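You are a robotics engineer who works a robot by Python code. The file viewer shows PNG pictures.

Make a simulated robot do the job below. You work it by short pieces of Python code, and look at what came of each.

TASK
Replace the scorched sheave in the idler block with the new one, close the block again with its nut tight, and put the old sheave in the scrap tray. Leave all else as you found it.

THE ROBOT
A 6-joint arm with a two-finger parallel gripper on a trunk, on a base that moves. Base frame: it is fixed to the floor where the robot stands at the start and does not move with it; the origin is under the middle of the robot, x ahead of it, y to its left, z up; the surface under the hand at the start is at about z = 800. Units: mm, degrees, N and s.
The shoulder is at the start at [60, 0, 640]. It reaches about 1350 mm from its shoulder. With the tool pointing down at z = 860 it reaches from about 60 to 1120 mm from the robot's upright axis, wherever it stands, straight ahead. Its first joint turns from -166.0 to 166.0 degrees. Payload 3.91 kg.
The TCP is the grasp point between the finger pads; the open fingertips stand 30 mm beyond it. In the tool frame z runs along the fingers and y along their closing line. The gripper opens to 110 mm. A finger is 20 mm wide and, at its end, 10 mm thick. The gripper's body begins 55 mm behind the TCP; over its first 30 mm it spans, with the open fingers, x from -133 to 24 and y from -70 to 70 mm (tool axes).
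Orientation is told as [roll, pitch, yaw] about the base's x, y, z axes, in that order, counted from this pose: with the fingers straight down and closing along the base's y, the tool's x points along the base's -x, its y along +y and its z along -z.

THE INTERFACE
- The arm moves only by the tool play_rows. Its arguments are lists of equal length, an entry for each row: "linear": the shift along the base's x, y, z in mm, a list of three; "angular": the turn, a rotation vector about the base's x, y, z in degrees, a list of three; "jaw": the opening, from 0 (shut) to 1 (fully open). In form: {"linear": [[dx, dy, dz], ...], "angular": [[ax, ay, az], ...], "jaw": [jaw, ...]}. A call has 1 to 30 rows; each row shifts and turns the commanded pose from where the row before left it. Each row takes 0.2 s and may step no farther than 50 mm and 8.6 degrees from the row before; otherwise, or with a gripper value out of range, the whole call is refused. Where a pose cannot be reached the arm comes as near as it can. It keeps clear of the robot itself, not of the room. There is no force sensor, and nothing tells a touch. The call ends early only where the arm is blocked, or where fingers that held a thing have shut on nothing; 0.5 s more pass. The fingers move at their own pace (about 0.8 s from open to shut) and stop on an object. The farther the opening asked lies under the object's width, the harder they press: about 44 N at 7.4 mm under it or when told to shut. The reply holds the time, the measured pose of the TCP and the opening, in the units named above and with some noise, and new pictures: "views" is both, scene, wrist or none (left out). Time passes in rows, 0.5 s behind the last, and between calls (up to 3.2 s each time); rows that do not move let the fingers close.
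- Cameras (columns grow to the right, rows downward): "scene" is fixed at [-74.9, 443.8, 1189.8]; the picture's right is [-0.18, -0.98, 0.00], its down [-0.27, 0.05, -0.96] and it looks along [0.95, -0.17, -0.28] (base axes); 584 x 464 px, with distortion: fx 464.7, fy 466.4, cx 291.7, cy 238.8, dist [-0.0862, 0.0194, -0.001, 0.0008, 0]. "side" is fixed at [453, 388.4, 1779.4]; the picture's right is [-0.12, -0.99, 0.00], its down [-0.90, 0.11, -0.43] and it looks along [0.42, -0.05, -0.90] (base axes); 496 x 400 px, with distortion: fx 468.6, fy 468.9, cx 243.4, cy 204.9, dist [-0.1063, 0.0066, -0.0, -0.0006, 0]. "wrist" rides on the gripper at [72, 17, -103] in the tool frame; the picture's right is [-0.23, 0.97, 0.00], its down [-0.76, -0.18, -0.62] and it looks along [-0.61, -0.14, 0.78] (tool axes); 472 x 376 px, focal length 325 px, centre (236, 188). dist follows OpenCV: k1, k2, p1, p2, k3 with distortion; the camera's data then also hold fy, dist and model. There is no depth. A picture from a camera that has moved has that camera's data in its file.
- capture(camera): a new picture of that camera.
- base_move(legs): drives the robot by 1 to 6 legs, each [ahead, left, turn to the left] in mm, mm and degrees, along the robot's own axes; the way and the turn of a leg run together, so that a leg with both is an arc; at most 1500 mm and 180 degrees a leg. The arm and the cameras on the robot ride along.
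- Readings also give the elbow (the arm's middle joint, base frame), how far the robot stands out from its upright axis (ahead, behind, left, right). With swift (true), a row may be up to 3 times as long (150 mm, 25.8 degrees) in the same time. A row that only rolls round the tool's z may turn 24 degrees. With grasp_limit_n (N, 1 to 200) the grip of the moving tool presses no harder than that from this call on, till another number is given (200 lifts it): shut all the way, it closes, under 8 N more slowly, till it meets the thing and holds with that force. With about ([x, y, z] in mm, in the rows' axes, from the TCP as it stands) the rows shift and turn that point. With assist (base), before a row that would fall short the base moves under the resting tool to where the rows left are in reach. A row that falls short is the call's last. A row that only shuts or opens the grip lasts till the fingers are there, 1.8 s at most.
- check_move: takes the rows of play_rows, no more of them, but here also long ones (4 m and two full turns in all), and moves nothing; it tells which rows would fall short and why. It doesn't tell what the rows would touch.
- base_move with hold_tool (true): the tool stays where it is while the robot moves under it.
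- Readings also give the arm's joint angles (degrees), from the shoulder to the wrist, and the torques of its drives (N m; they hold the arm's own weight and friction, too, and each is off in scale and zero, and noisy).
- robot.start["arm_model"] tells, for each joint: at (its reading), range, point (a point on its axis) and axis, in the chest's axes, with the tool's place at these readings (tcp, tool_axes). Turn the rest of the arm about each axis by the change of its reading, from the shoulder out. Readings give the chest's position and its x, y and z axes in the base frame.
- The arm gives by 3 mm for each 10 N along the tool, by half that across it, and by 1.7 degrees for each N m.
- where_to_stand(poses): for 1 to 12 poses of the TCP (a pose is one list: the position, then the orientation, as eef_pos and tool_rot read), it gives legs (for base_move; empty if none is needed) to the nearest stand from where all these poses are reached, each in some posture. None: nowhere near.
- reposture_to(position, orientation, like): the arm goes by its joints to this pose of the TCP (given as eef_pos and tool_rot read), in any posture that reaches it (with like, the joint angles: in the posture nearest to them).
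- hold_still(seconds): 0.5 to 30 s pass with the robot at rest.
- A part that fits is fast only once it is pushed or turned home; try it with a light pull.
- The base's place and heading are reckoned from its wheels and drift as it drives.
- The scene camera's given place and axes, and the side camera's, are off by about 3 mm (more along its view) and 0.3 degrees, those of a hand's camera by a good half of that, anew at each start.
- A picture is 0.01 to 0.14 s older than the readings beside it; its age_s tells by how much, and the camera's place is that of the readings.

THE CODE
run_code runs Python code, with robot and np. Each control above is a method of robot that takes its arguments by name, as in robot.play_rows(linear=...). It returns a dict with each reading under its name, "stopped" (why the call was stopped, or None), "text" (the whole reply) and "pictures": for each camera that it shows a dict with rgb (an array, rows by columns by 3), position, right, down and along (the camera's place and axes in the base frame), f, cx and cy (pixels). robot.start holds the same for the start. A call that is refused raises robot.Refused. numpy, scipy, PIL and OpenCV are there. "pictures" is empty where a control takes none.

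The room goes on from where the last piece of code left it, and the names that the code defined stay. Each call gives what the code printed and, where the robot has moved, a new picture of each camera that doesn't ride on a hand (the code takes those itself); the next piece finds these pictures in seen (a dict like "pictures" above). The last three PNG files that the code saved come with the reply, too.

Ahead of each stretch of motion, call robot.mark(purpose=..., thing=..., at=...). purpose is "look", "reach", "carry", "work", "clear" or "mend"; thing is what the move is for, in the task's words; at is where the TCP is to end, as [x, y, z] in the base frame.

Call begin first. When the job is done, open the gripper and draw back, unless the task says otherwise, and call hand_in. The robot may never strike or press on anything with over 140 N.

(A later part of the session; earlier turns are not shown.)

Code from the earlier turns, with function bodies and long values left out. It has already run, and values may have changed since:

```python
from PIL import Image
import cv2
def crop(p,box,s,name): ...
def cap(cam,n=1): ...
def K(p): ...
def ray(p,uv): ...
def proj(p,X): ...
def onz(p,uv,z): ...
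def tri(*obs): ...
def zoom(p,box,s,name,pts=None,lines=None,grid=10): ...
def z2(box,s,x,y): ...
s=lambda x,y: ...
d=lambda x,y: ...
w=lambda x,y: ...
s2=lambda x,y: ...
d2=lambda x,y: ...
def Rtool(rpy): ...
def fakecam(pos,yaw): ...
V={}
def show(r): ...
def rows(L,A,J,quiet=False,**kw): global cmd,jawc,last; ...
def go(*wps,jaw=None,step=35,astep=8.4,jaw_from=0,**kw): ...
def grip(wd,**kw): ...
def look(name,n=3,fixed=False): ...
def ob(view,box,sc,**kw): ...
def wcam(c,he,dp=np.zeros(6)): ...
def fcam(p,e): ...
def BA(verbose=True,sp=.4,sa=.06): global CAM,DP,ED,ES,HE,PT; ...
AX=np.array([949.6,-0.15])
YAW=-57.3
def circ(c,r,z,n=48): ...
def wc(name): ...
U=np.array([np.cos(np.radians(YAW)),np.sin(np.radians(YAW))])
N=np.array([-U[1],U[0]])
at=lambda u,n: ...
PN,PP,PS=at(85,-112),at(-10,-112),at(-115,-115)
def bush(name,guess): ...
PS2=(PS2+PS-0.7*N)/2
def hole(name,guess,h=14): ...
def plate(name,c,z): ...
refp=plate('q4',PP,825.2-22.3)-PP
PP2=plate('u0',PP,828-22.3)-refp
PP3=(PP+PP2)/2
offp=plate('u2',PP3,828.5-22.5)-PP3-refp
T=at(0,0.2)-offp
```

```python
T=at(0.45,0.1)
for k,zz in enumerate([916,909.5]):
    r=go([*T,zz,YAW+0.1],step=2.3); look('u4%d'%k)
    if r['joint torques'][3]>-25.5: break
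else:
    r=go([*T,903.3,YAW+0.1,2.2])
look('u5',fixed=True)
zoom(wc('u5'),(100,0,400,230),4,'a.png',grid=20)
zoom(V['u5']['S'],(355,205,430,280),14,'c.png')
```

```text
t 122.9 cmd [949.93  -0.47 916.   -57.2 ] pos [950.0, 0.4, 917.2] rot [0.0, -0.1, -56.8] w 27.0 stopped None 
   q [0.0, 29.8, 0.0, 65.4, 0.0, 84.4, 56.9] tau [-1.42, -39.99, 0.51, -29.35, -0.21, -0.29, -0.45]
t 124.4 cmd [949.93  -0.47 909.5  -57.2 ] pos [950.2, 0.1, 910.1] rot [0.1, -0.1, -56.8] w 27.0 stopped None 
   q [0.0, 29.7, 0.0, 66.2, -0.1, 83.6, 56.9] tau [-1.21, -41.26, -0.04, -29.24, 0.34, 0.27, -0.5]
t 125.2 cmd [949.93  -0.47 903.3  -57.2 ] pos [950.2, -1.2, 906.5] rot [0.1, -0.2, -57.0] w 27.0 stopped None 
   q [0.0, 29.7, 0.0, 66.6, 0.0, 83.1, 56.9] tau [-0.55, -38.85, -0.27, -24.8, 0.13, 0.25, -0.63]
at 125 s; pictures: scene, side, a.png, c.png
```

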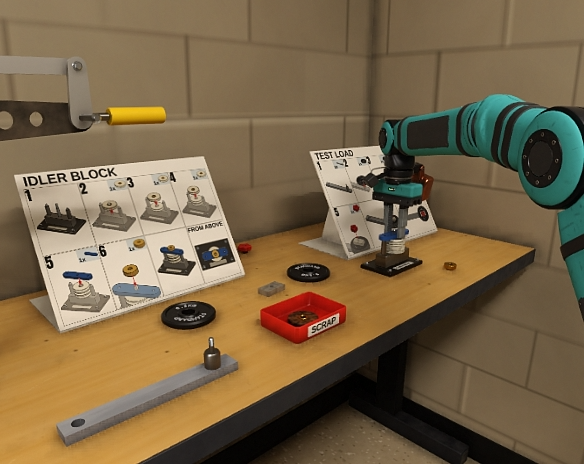

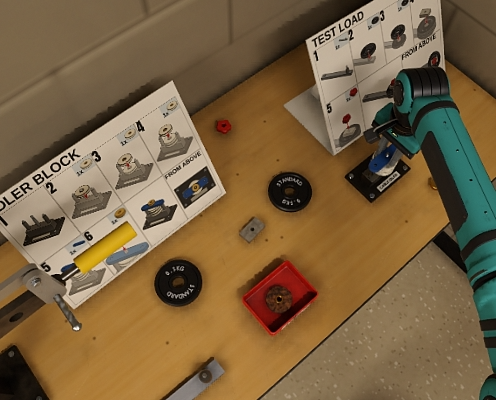

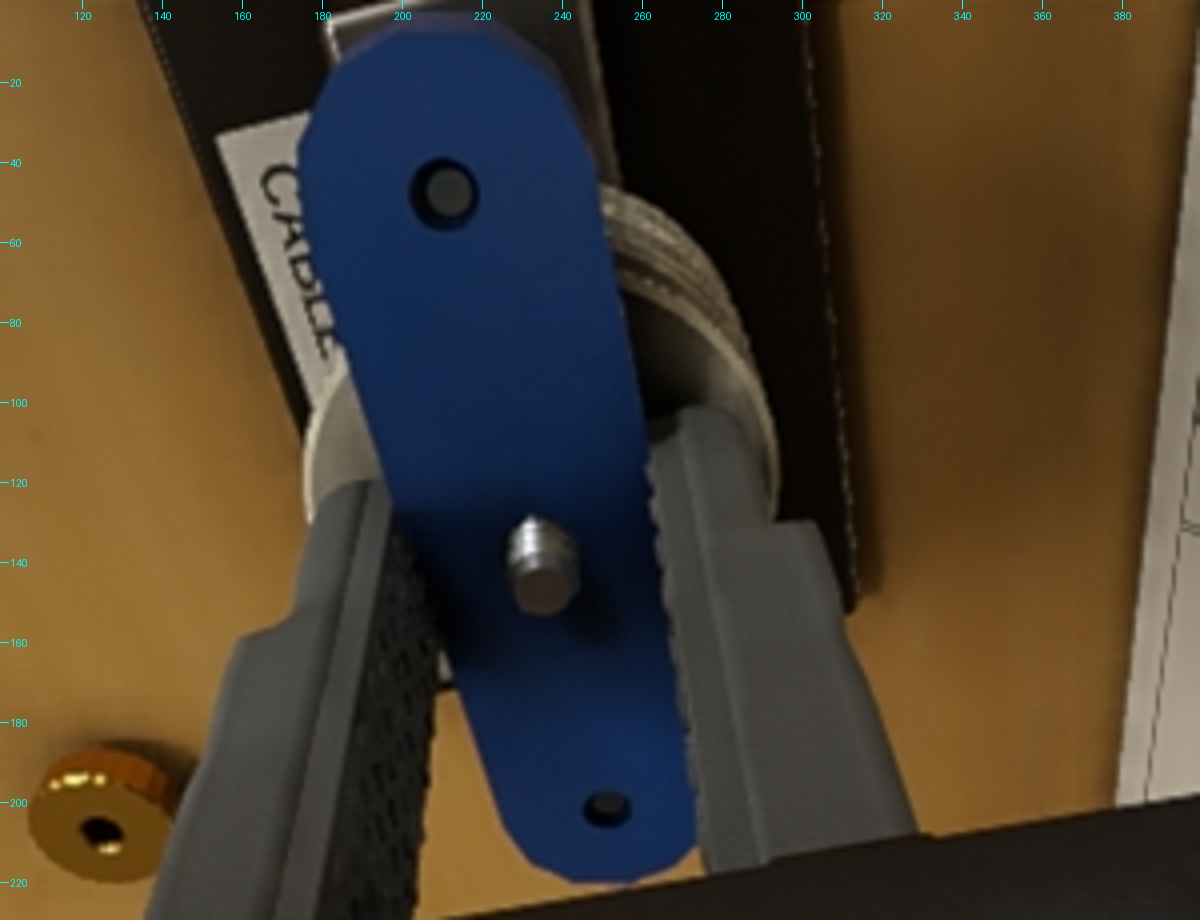

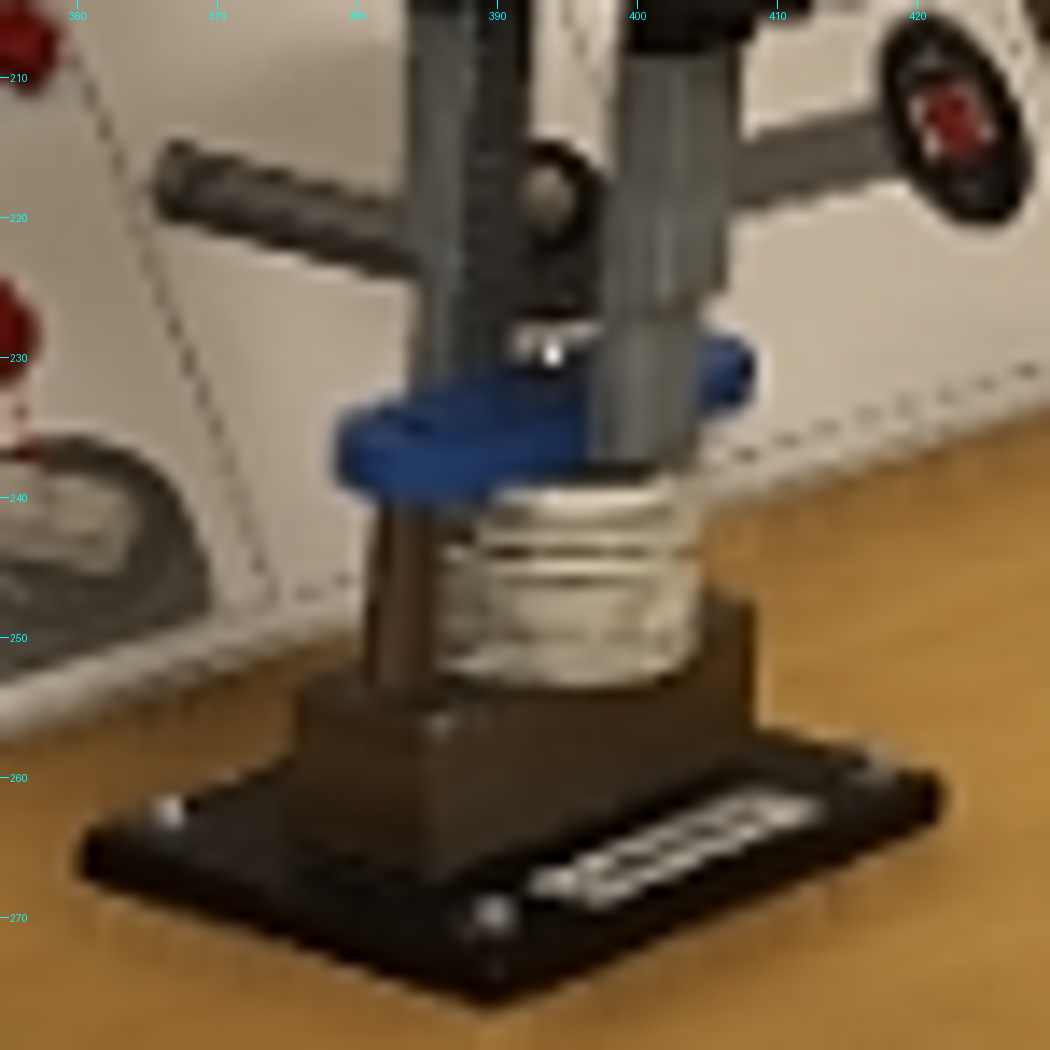

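```python
robot.mark(purpose='clear',thing='blue top plate of the idler block',at=[*T,935])
rows([[0,0,1.6],[0,0,0]],[[0,0,0]]*2,[0,46/110],quiet=True); look('u6')
robot.mark(purpose='reach',thing='nut of the idler block',at=[*PN,830.6])
go([*T,934,YAW,15],[*at(28,-40),938,-41],[*at(76,-102),902,-16],[*PN,866,-4],[*PN,850,0,16]); look('v0',fixed=True)
zoom(wc('v0'),(140,40,340,200),6,'a.png',lines=[circ(PN,15,809.5),circ(PN,4.8,809.5)],grid=20)
a=zoom(V['v0']['S'],(365,215,425,280),10,'b.png');b=zoom(V['p1']['S'],(365,215,425,280),10,'b.png')
Image.fromarray(np.hstack([a,b])).save('b.png')
```

```text
t 128.5 cmd [ 901.27 -132.19  850.      0.  ] pos [901.1, -130.9, 851.3] rot [-0.1, 0.1, 0.1] w 46.0 stopped None 
   q [8.9, 26.3, 0.0, 77.9, 0.0, 75.6, -9.0] tau [0.46, -38.35, -0.65, -28.32, -0.14, -0.3, -0.46]
at 129 s; pictures: scene, side, a.png, b.png
```

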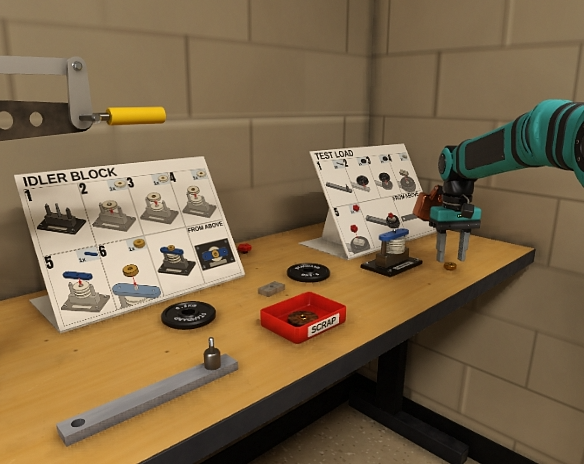

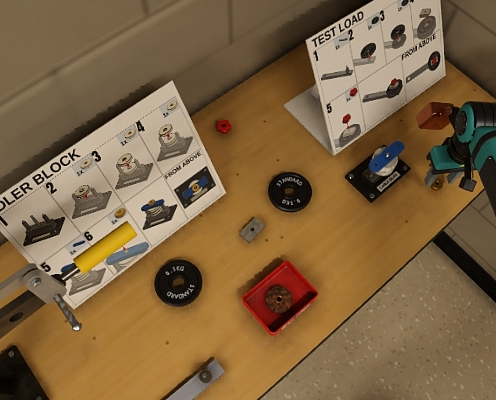

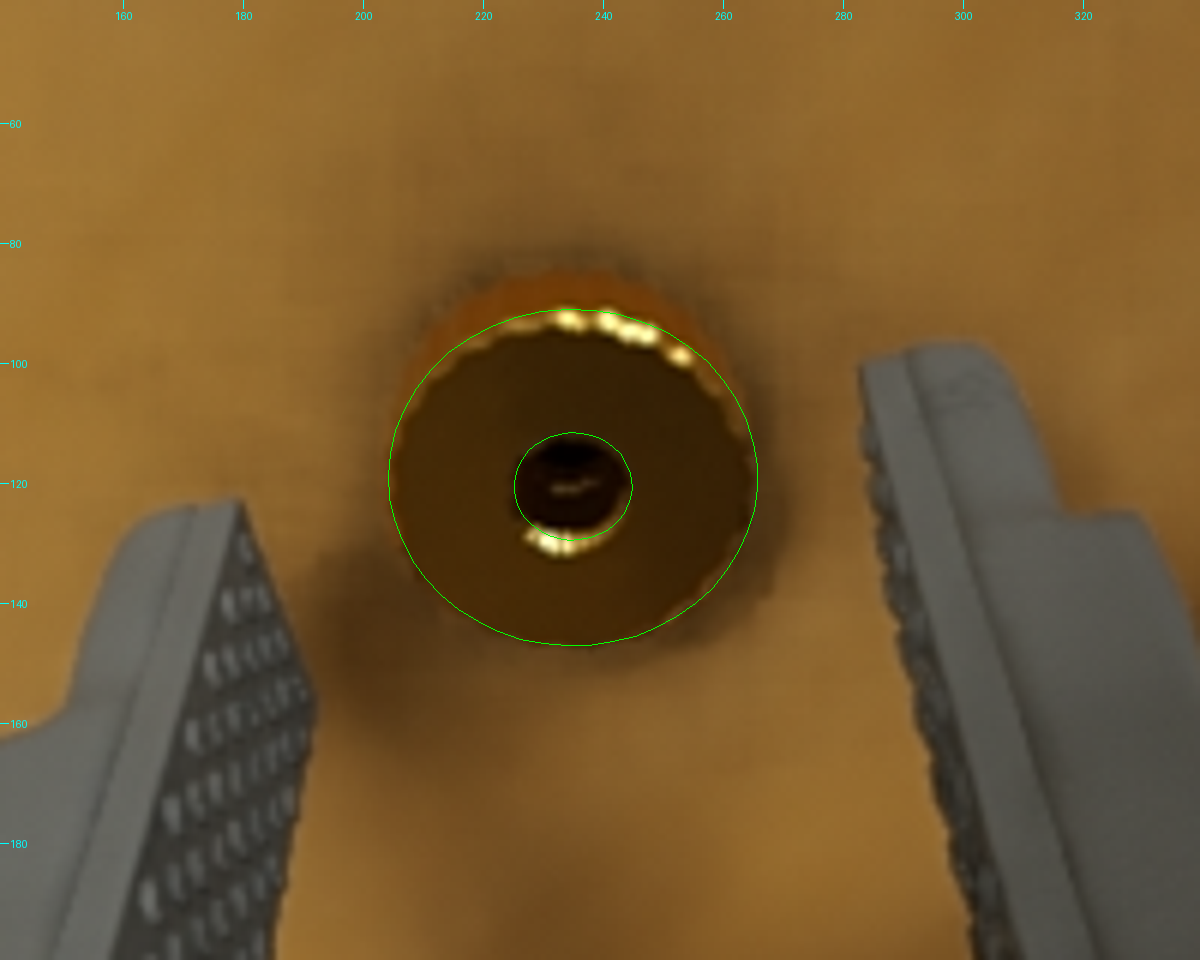

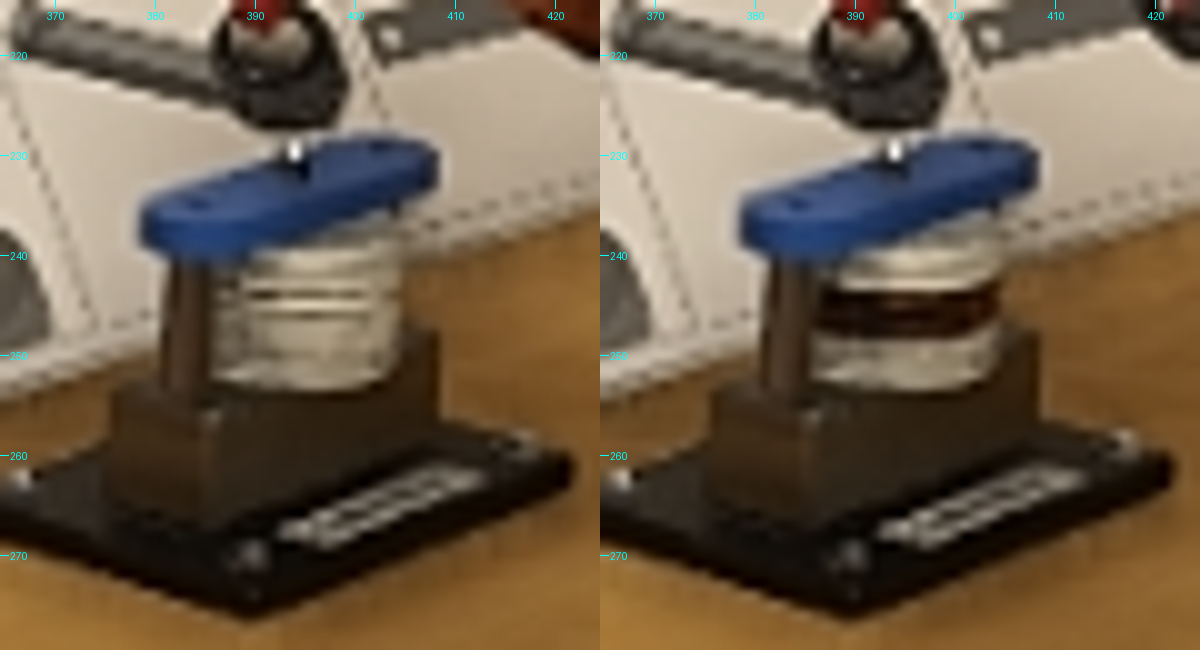

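```python
PN2=PN+[0.3,-0.3]
go([*PN2,830.3,0],step=6.6); grip(0); look('v1')
robot.mark(purpose='carry',thing='nut of the idler block',at=[*AX,924])
go([*PN2,862,4,16],[*at(78,-104),918,24],[*at(42,-56),948,58],[*at(6,-8),946,95],[*AX,938,110,8],[*AX,930,112.3,4]); look('v2',fixed=True)
zoom(wc('v1'),(140,60,340,220),6,'a.png',lines=[circ(PN2,15,809.5),circ(PN2,4.8,809.5)],grid=20)
zoom(wc('v2'),(120,0,380,230),4,'b.png',lines=[circ(AX,15,930-20.8),circ(AX,4.8,930-20.8),circ(PT['hL'],3,882.7),circ(PT['hR'],3,882.7)],grid=20)
zoom(V['v2']['S'],(355,205,430,280),14,'c.png')
```

```text
t 129.7 cmd [ 901.57 -132.49  830.3     0.  ] pos [901.8, -131.1, 832.5] rot [0.0, 0.1, 0.1] w 46.0 stopped None 
   q [8.9, 26.7, 0.0, 79.3, 0.0, 73.7, -8.9] tau [0.17, -37.2, -0.36, -28.42, 0.09, -0.4, -0.43]
t 130.4 cmd [ 901.57 -132.49  830.3     0.  ] pos [901.7, -131.4, 832.5] rot [0.0, 0.2, 0.1] w 28.5 stopped None 
   q [8.9, 26.8, 0.0, 79.2, 0.0, 73.8, -9.0] tau [0.34, -36.84, 0.69, -26.81, -0.05, -0.37, -0.7]
t 134.6 cmd [949.6   -0.15 930.   112.3 ] pos [950.7, 0.2, 932.8] rot [0.2, 0.0, 112.4] w 28.5 stopped None 
   q [-0.1, 29.9, 0.0, 63.6, -0.1, 86.5, -112.3] tau [-0.02, -40.28, -0.67, -28.8, 0.17, -0.27, -0.32]
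at 135 s; pictures: scene, side, a.png, b.png, c.png
```

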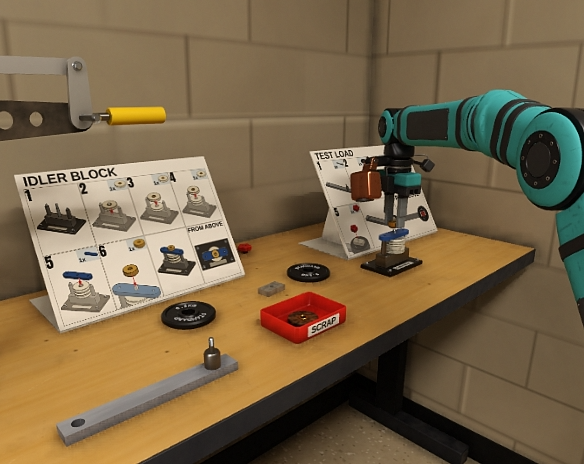

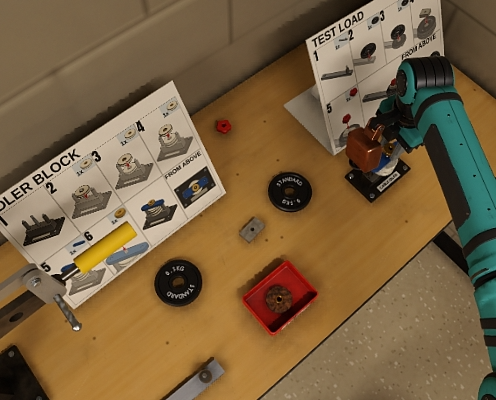

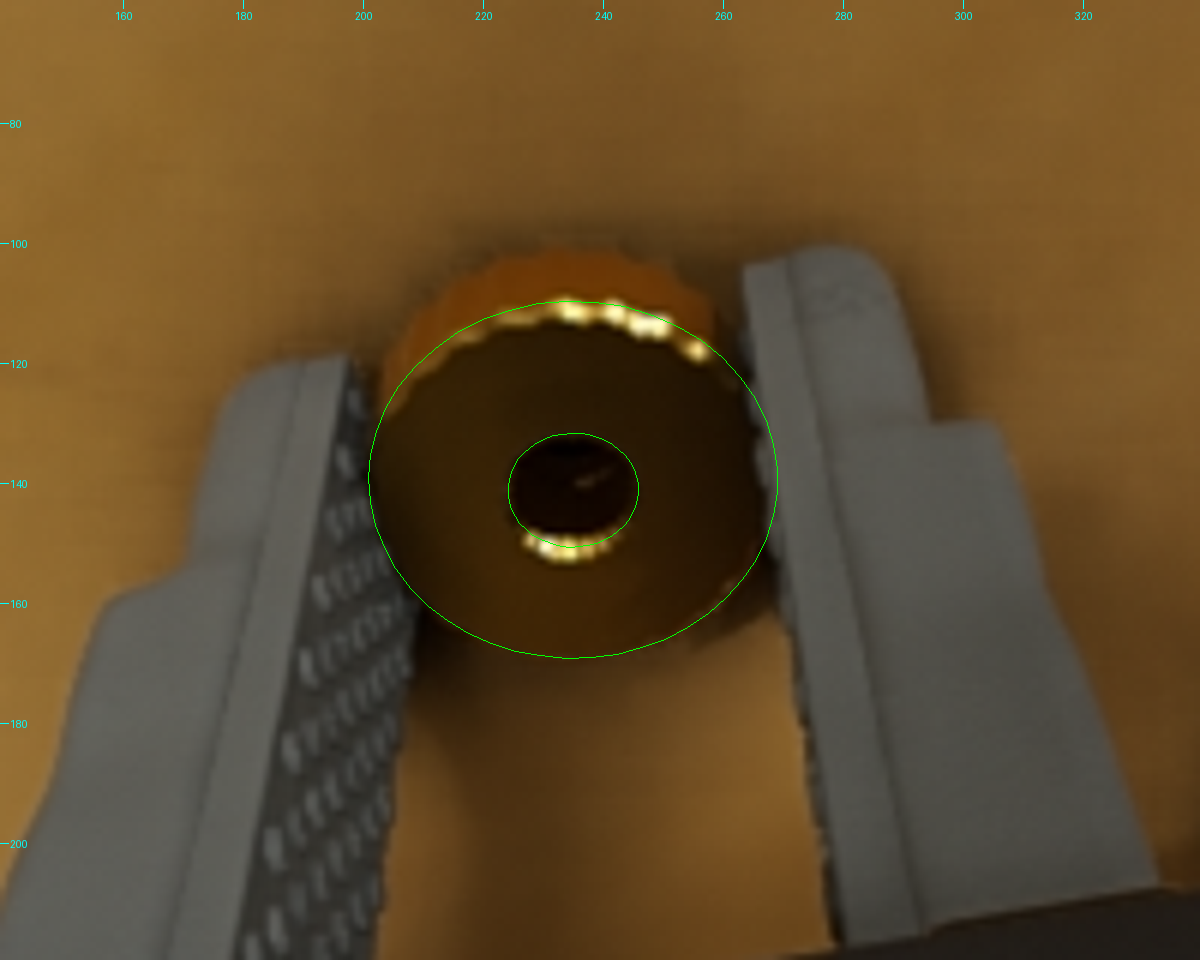

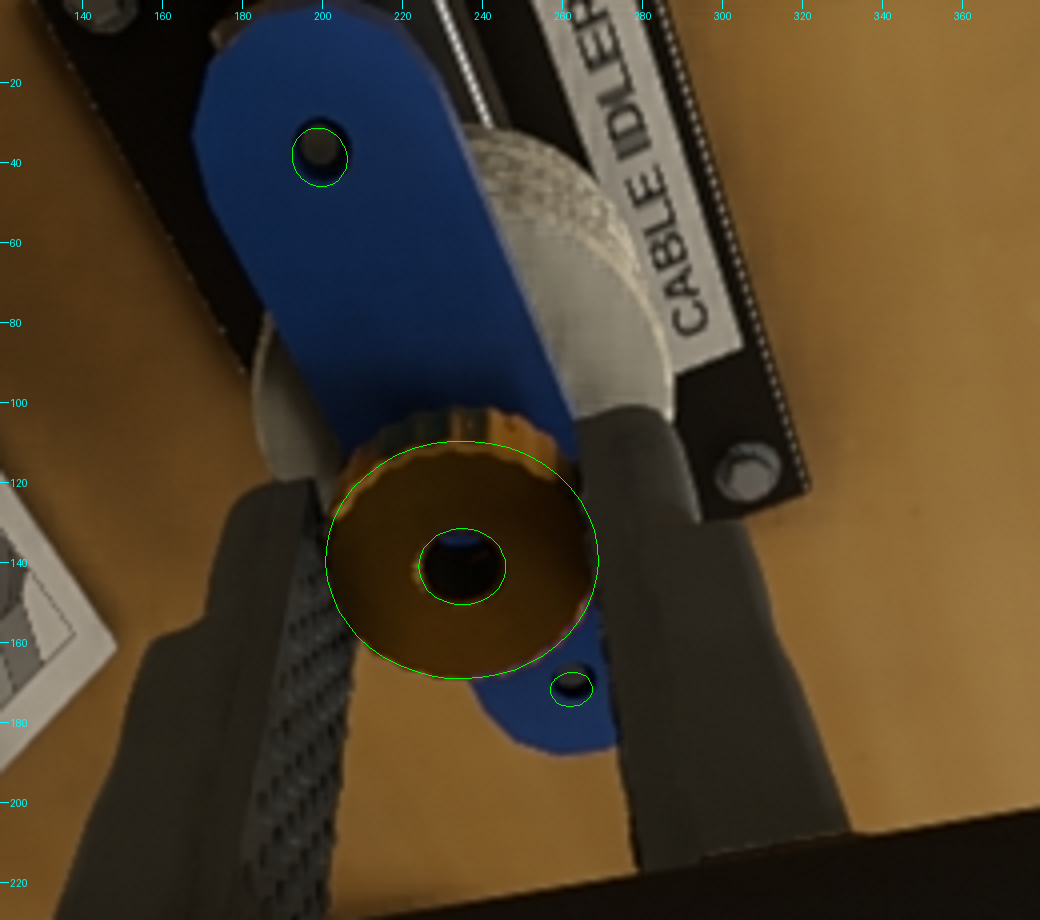

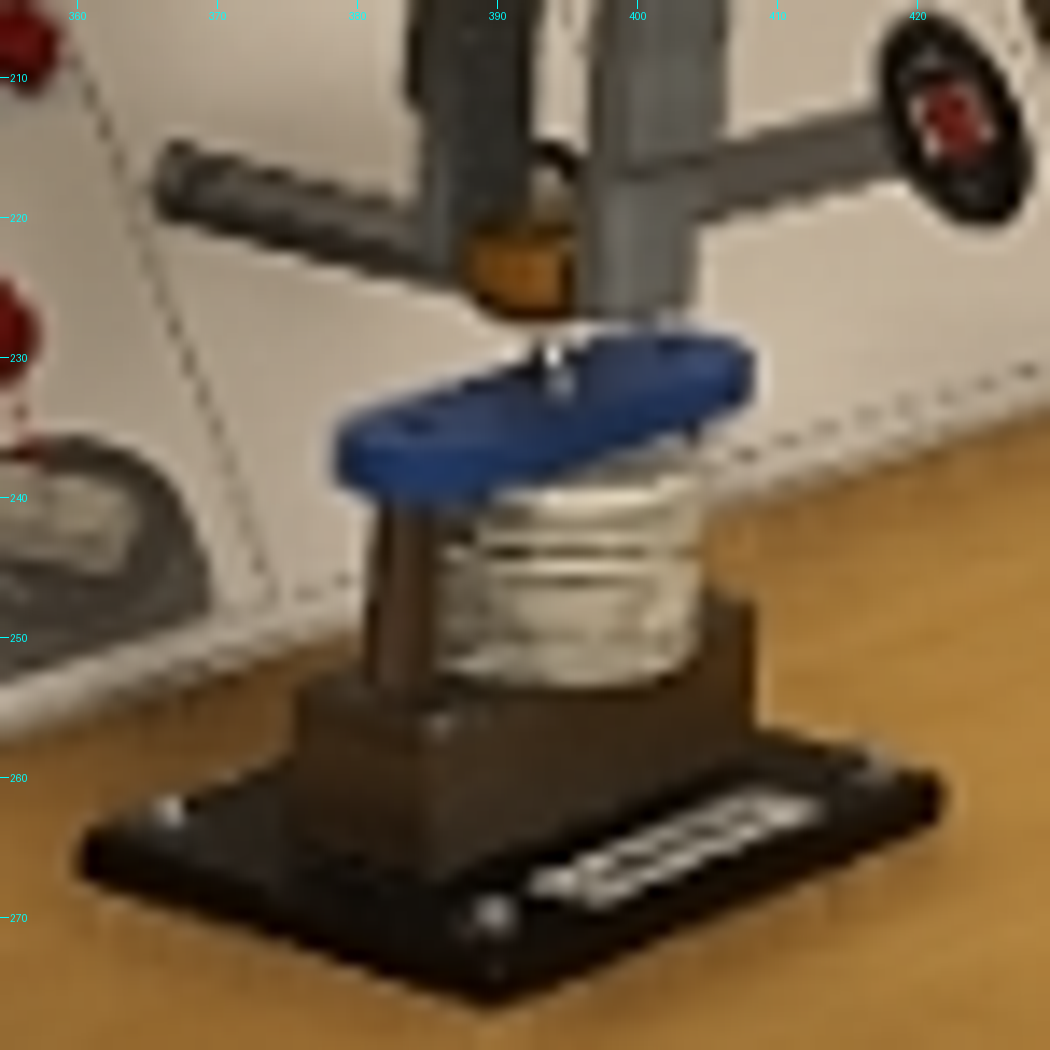

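```python
T=at(0.35,0)
r=go([*T,921.0,112.3],step=2.3); look('v3',fixed=True)
zoom(wc('v3'),(120,0,380,230),4,'b.png',lines=[circ(T,15,921-20.8),circ(T,4.8,921-20.8),circ(PT['hL'],3,882.7),circ(PT['hR'],3,882.7)],grid=20)
zoom(V['v3']['S'],(355,205,430,280),14,'c.png')
```

```text
t 135.7 cmd [949.79  -0.44 921.   112.3 ] pos [950.9, 0.5, 923.3] rot [0.2, 0.0, 112.3] w 28.5 stopped None 
   q [0.0, 29.8, 0.0, 64.7, 0.0, 85.3, -112.3] tau [0.46, -40.55, -0.63, -29.1, -0.18, 0.09, -0.45]
at 136 s; pictures: scene, side, b.png, c.png
```

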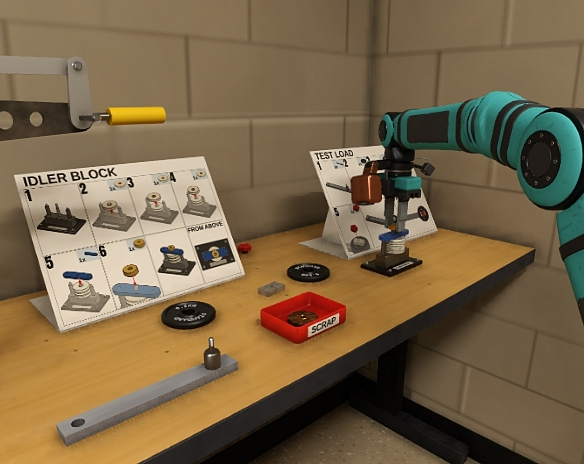

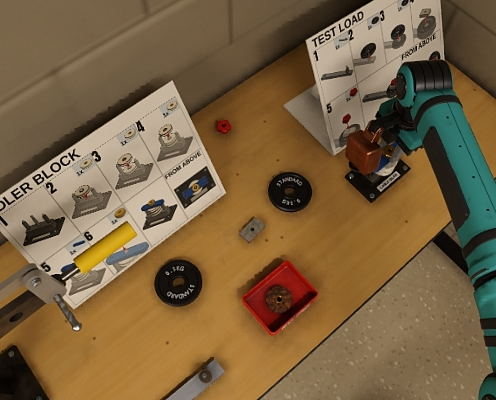

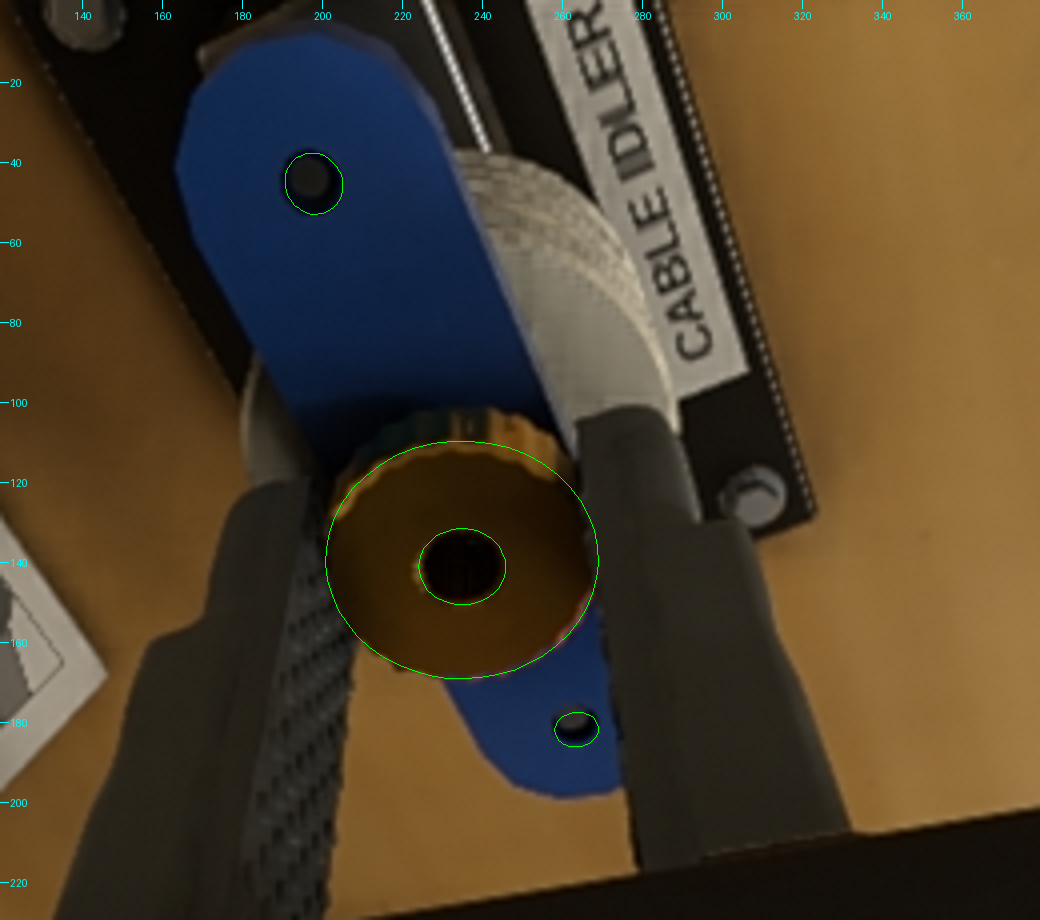

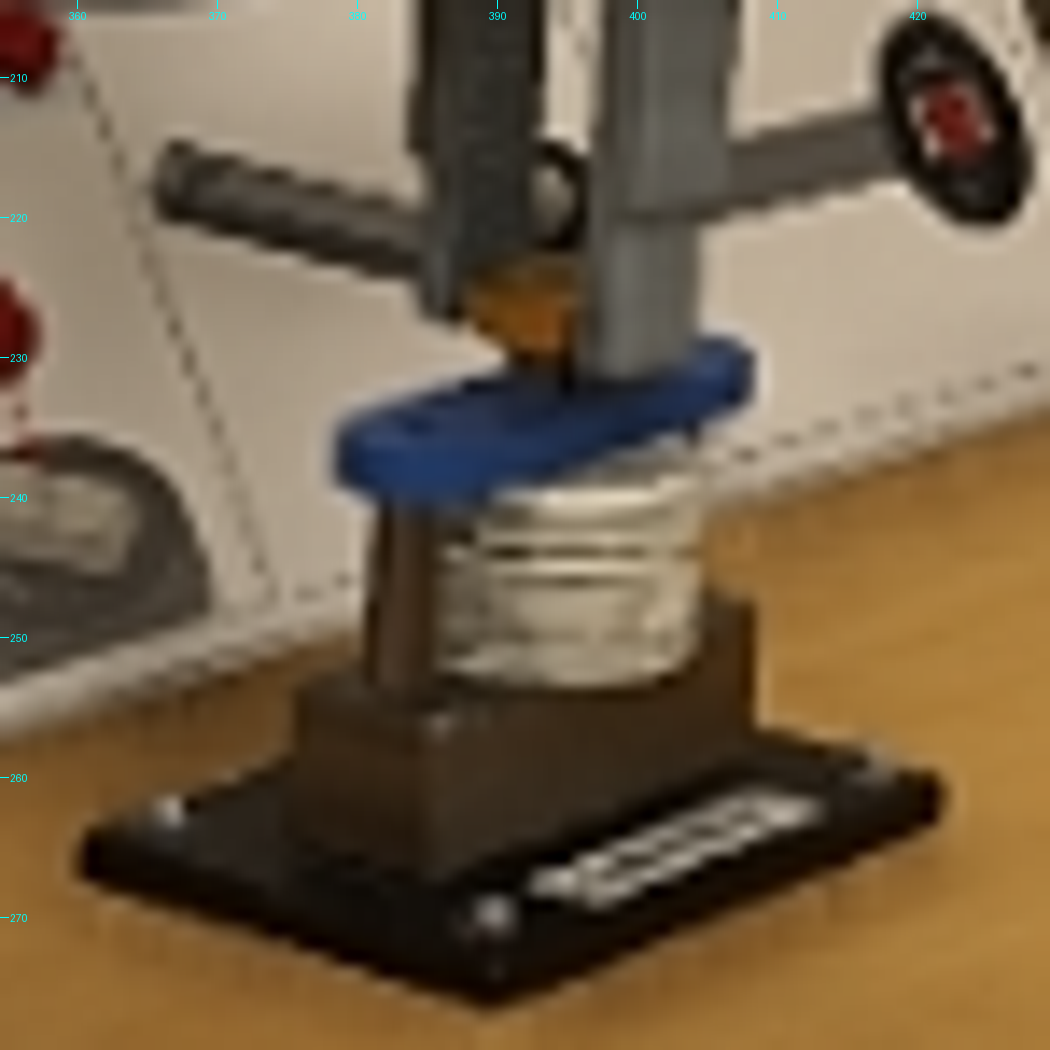

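```python
robot.mark(purpose='work',thing='nut of the idler block',at=[*AX,917.5])
r=go([*T,918.8,112.3],step=2.3); look('v4')
r=go([*AX,918.4,15],astep=12); look('v5')
r=go([*AX,917.8,-165],astep=18); look('v6',fixed=True)
zoom(wc('v6'),(120,0,380,230),4,'b.png',lines=[circ(AX,15,897.2),circ(PT['hL'],3,882.7),circ(PT['hR'],3,882.7)],grid=20)
zoom(V['v6']['S'],(355,205,430,280),14,'c.png')
```

```text
t 136.1 cmd [949.79  -0.44 918.8  112.3 ] pos [950.9, 0.4, 923.2] rot [0.1, -0.1, 112.3] w 28.5 stopped None 
   q [0.0, 29.9, 0.0, 64.7, 0.0, 85.3, -112.3] tau [2.27, -37.3, -0.44, -25.3, -0.73, 0.16, -0.48]
t 138.4 cmd [949.6   -0.15 918.4   15.  ] pos [951.0, 0.2, 922.9] rot [0.2, -0.1, 15.5] w 28.5 stopped None 
   q [0.1, 29.8, 0.0, 64.8, 0.3, 85.1, -15.7] tau [1.12, -38.78, -0.36, -26.03, -0.63, -0.06, -0.56]
t 140.8 cmd [ 949.6    -0.15  917.8  -165.  ] pos [951.1, -0.6, 923.1] rot [0.2, -0.2, -164.6] w 28.5 stopped None 
   q [-0.1, 29.8, 0.0, 64.9, -0.2, 85.0, 164.6] tau [-0.65, -36.02, 0.32, -25.57, 0.03, -0.08, -0.49]
at 141 s; pictures: scene, side, b.png, c.png
```

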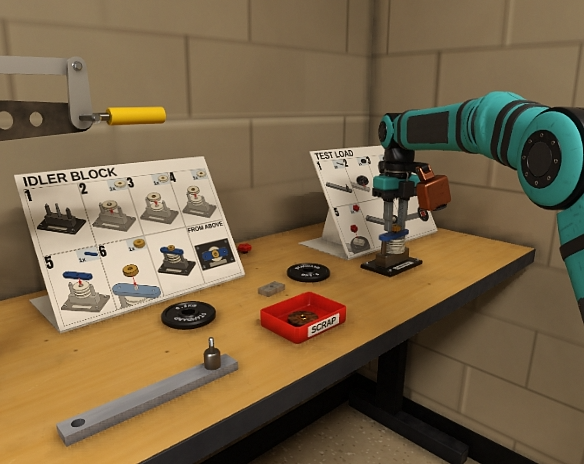

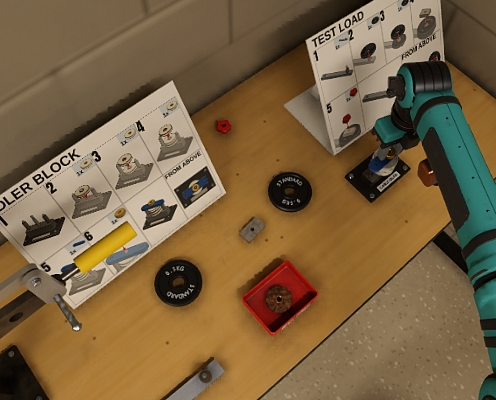

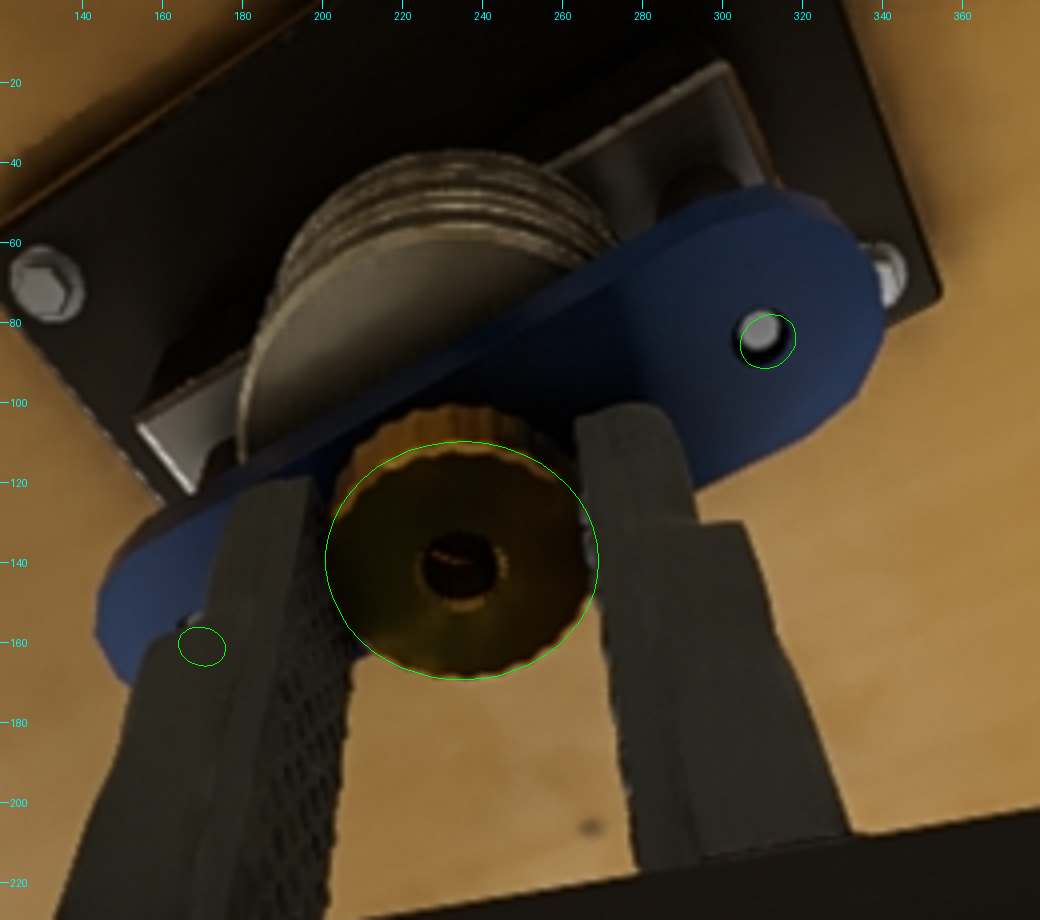

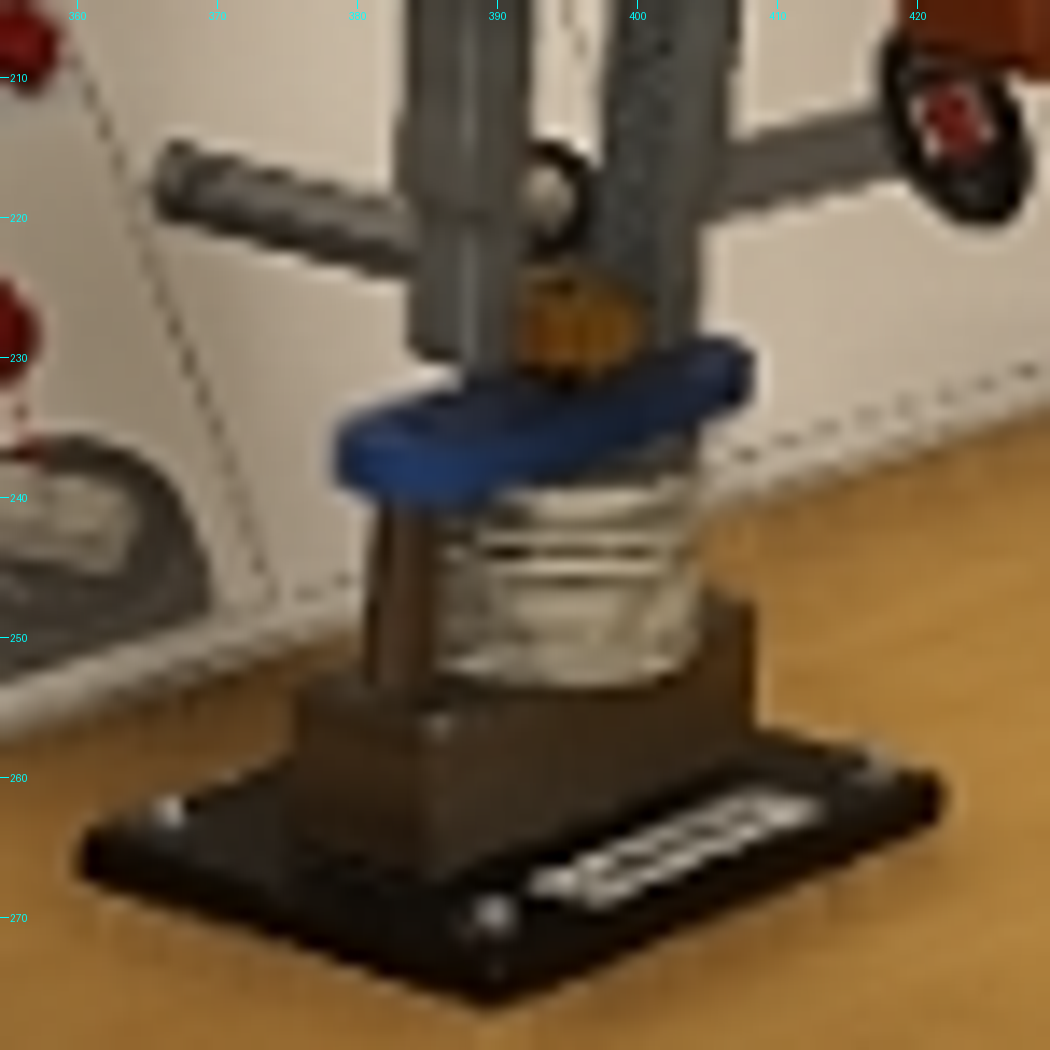

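```python
r=go([*AX,923.6,-165],step=2); look('v7')
zoom(wc('v7'),(120,0,380,230),4,'b.png',lines=[circ(AX,15,897.2),circ(PT['hL'],3,882.7),circ(PT['hR'],3,882.7)],grid=20)
```

```text
t 141.7 cmd [ 949.6    -0.15  923.6  -165.  ] pos [951.2, -0.7, 923.1] rot [0.2, -0.2, -164.6] w 28.5 stopped None 
   q [0.0, 29.8, 0.0, 64.9, -0.2, 85.1, 164.6] tau [-0.46, -44.47, 0.08, -35.61, -0.69, -0.33, -0.46]
at 142 s; pictures: scene, side, b.png
```

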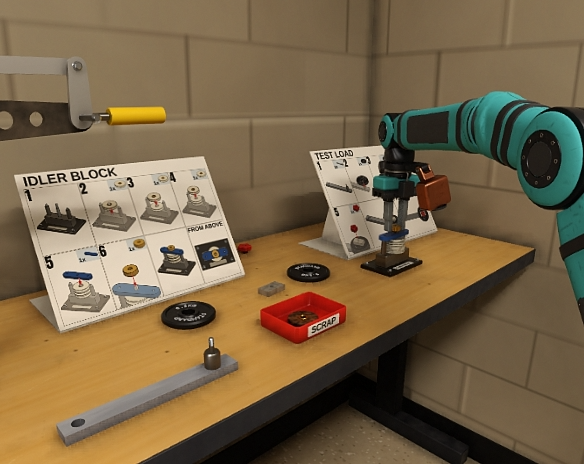

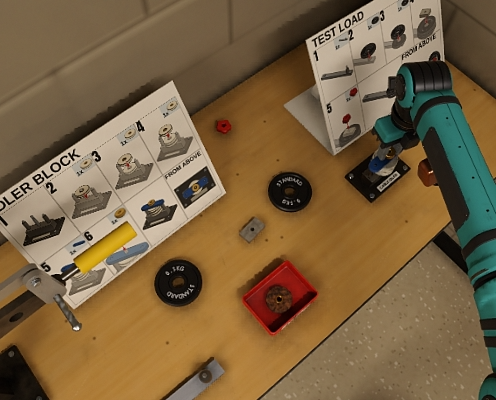

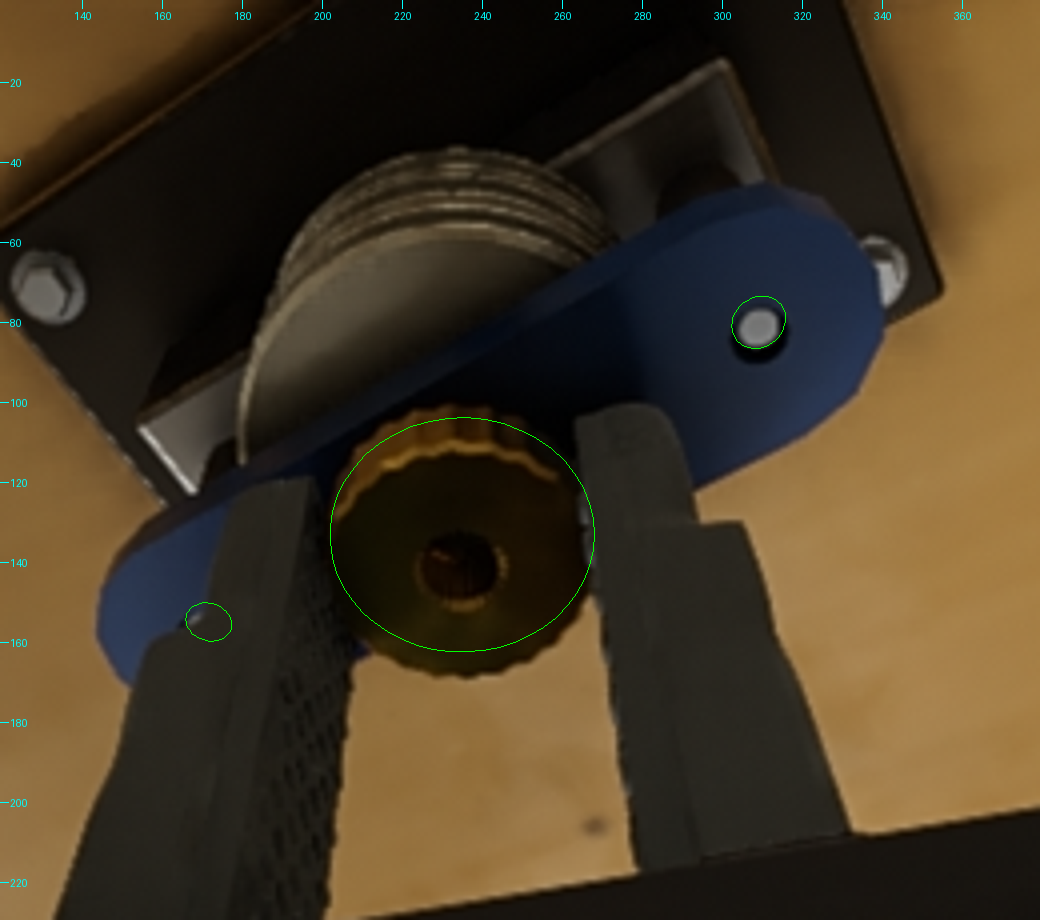

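```python
for k,(z0,z1) in enumerate([(919.8,918.5),(919.0,917.7)]):
    grip(42,quiet=True)
    go([*AX,z0,165],astep=23.9,quiet=True); look('x%da'%k)
    grip(0)
    r=go([*AX,z1,-165],astep=22); look('x%db'%k,fixed=True)
    if abs(r['joint torques'][6]+0.47)>0.3: break
for k,n in zip(['x0a','x1b'],'abc'):
    zoom(wc(k),(120,0,380,230),4,n+'.png',lines=[circ(AX,15,897.2),circ(PT['hL'],3,882.7),circ(PT['hR'],3,882.7)],grid=20)
zoom(V['x1b']['S'],(355,205,430,280),14,'c.png')
```

```text
t 146.8 cmd [949.6   -0.15 919.8  165.  ] pos [950.0, -0.1, 921.4] rot [-0.1, -0.2, 165.4] w 28.7 stopped None 
   q [0.0, 29.9, 0.0, 64.8, 0.1, 85.2, -165.3] tau [1.24, -38.88, -0.46, -27.14, -0.23, -0.15, -0.4]
t 150.4 cmd [ 949.6    -0.15  918.5  -165.  ] pos [949.6, -0.6, 920.2] rot [0.1, -0.2, -164.6] w 28.7 stopped None 
   q [0.0, 29.9, 0.0, 64.9, 0.0, 85.1, 164.6] tau [-0.79, -37.14, -0.9, -25.77, -0.13, 0.01, -0.42]
t 154.8 cmd [949.6   -0.15 919.   165.  ] pos [949.5, -0.3, 919.4] rot [-0.1, -0.2, 165.2] w 28.7 stopped None 
   q [0.0, 29.8, 0.0, 65.2, 0.1, 84.8, -165.3] tau [-0.53, -40.44, -0.16, -29.27, -0.24, -0.2, -0.37]
t 158.4 cmd [ 949.6    -0.15  917.7  -165.  ] pos [949.6, 0.2, 918.0] rot [-0.1, -0.1, -164.6] w 28.7 stopped None 
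   q [0.0, 29.8, 0.0, 65.3, 0.0, 84.8, 164.6] tau [1.2, -39.18, -0.02, -27.54, -0.58, -0.1, -0.47]
at 158 s; pictures: scene, side, a.png, b.png, c.png
```

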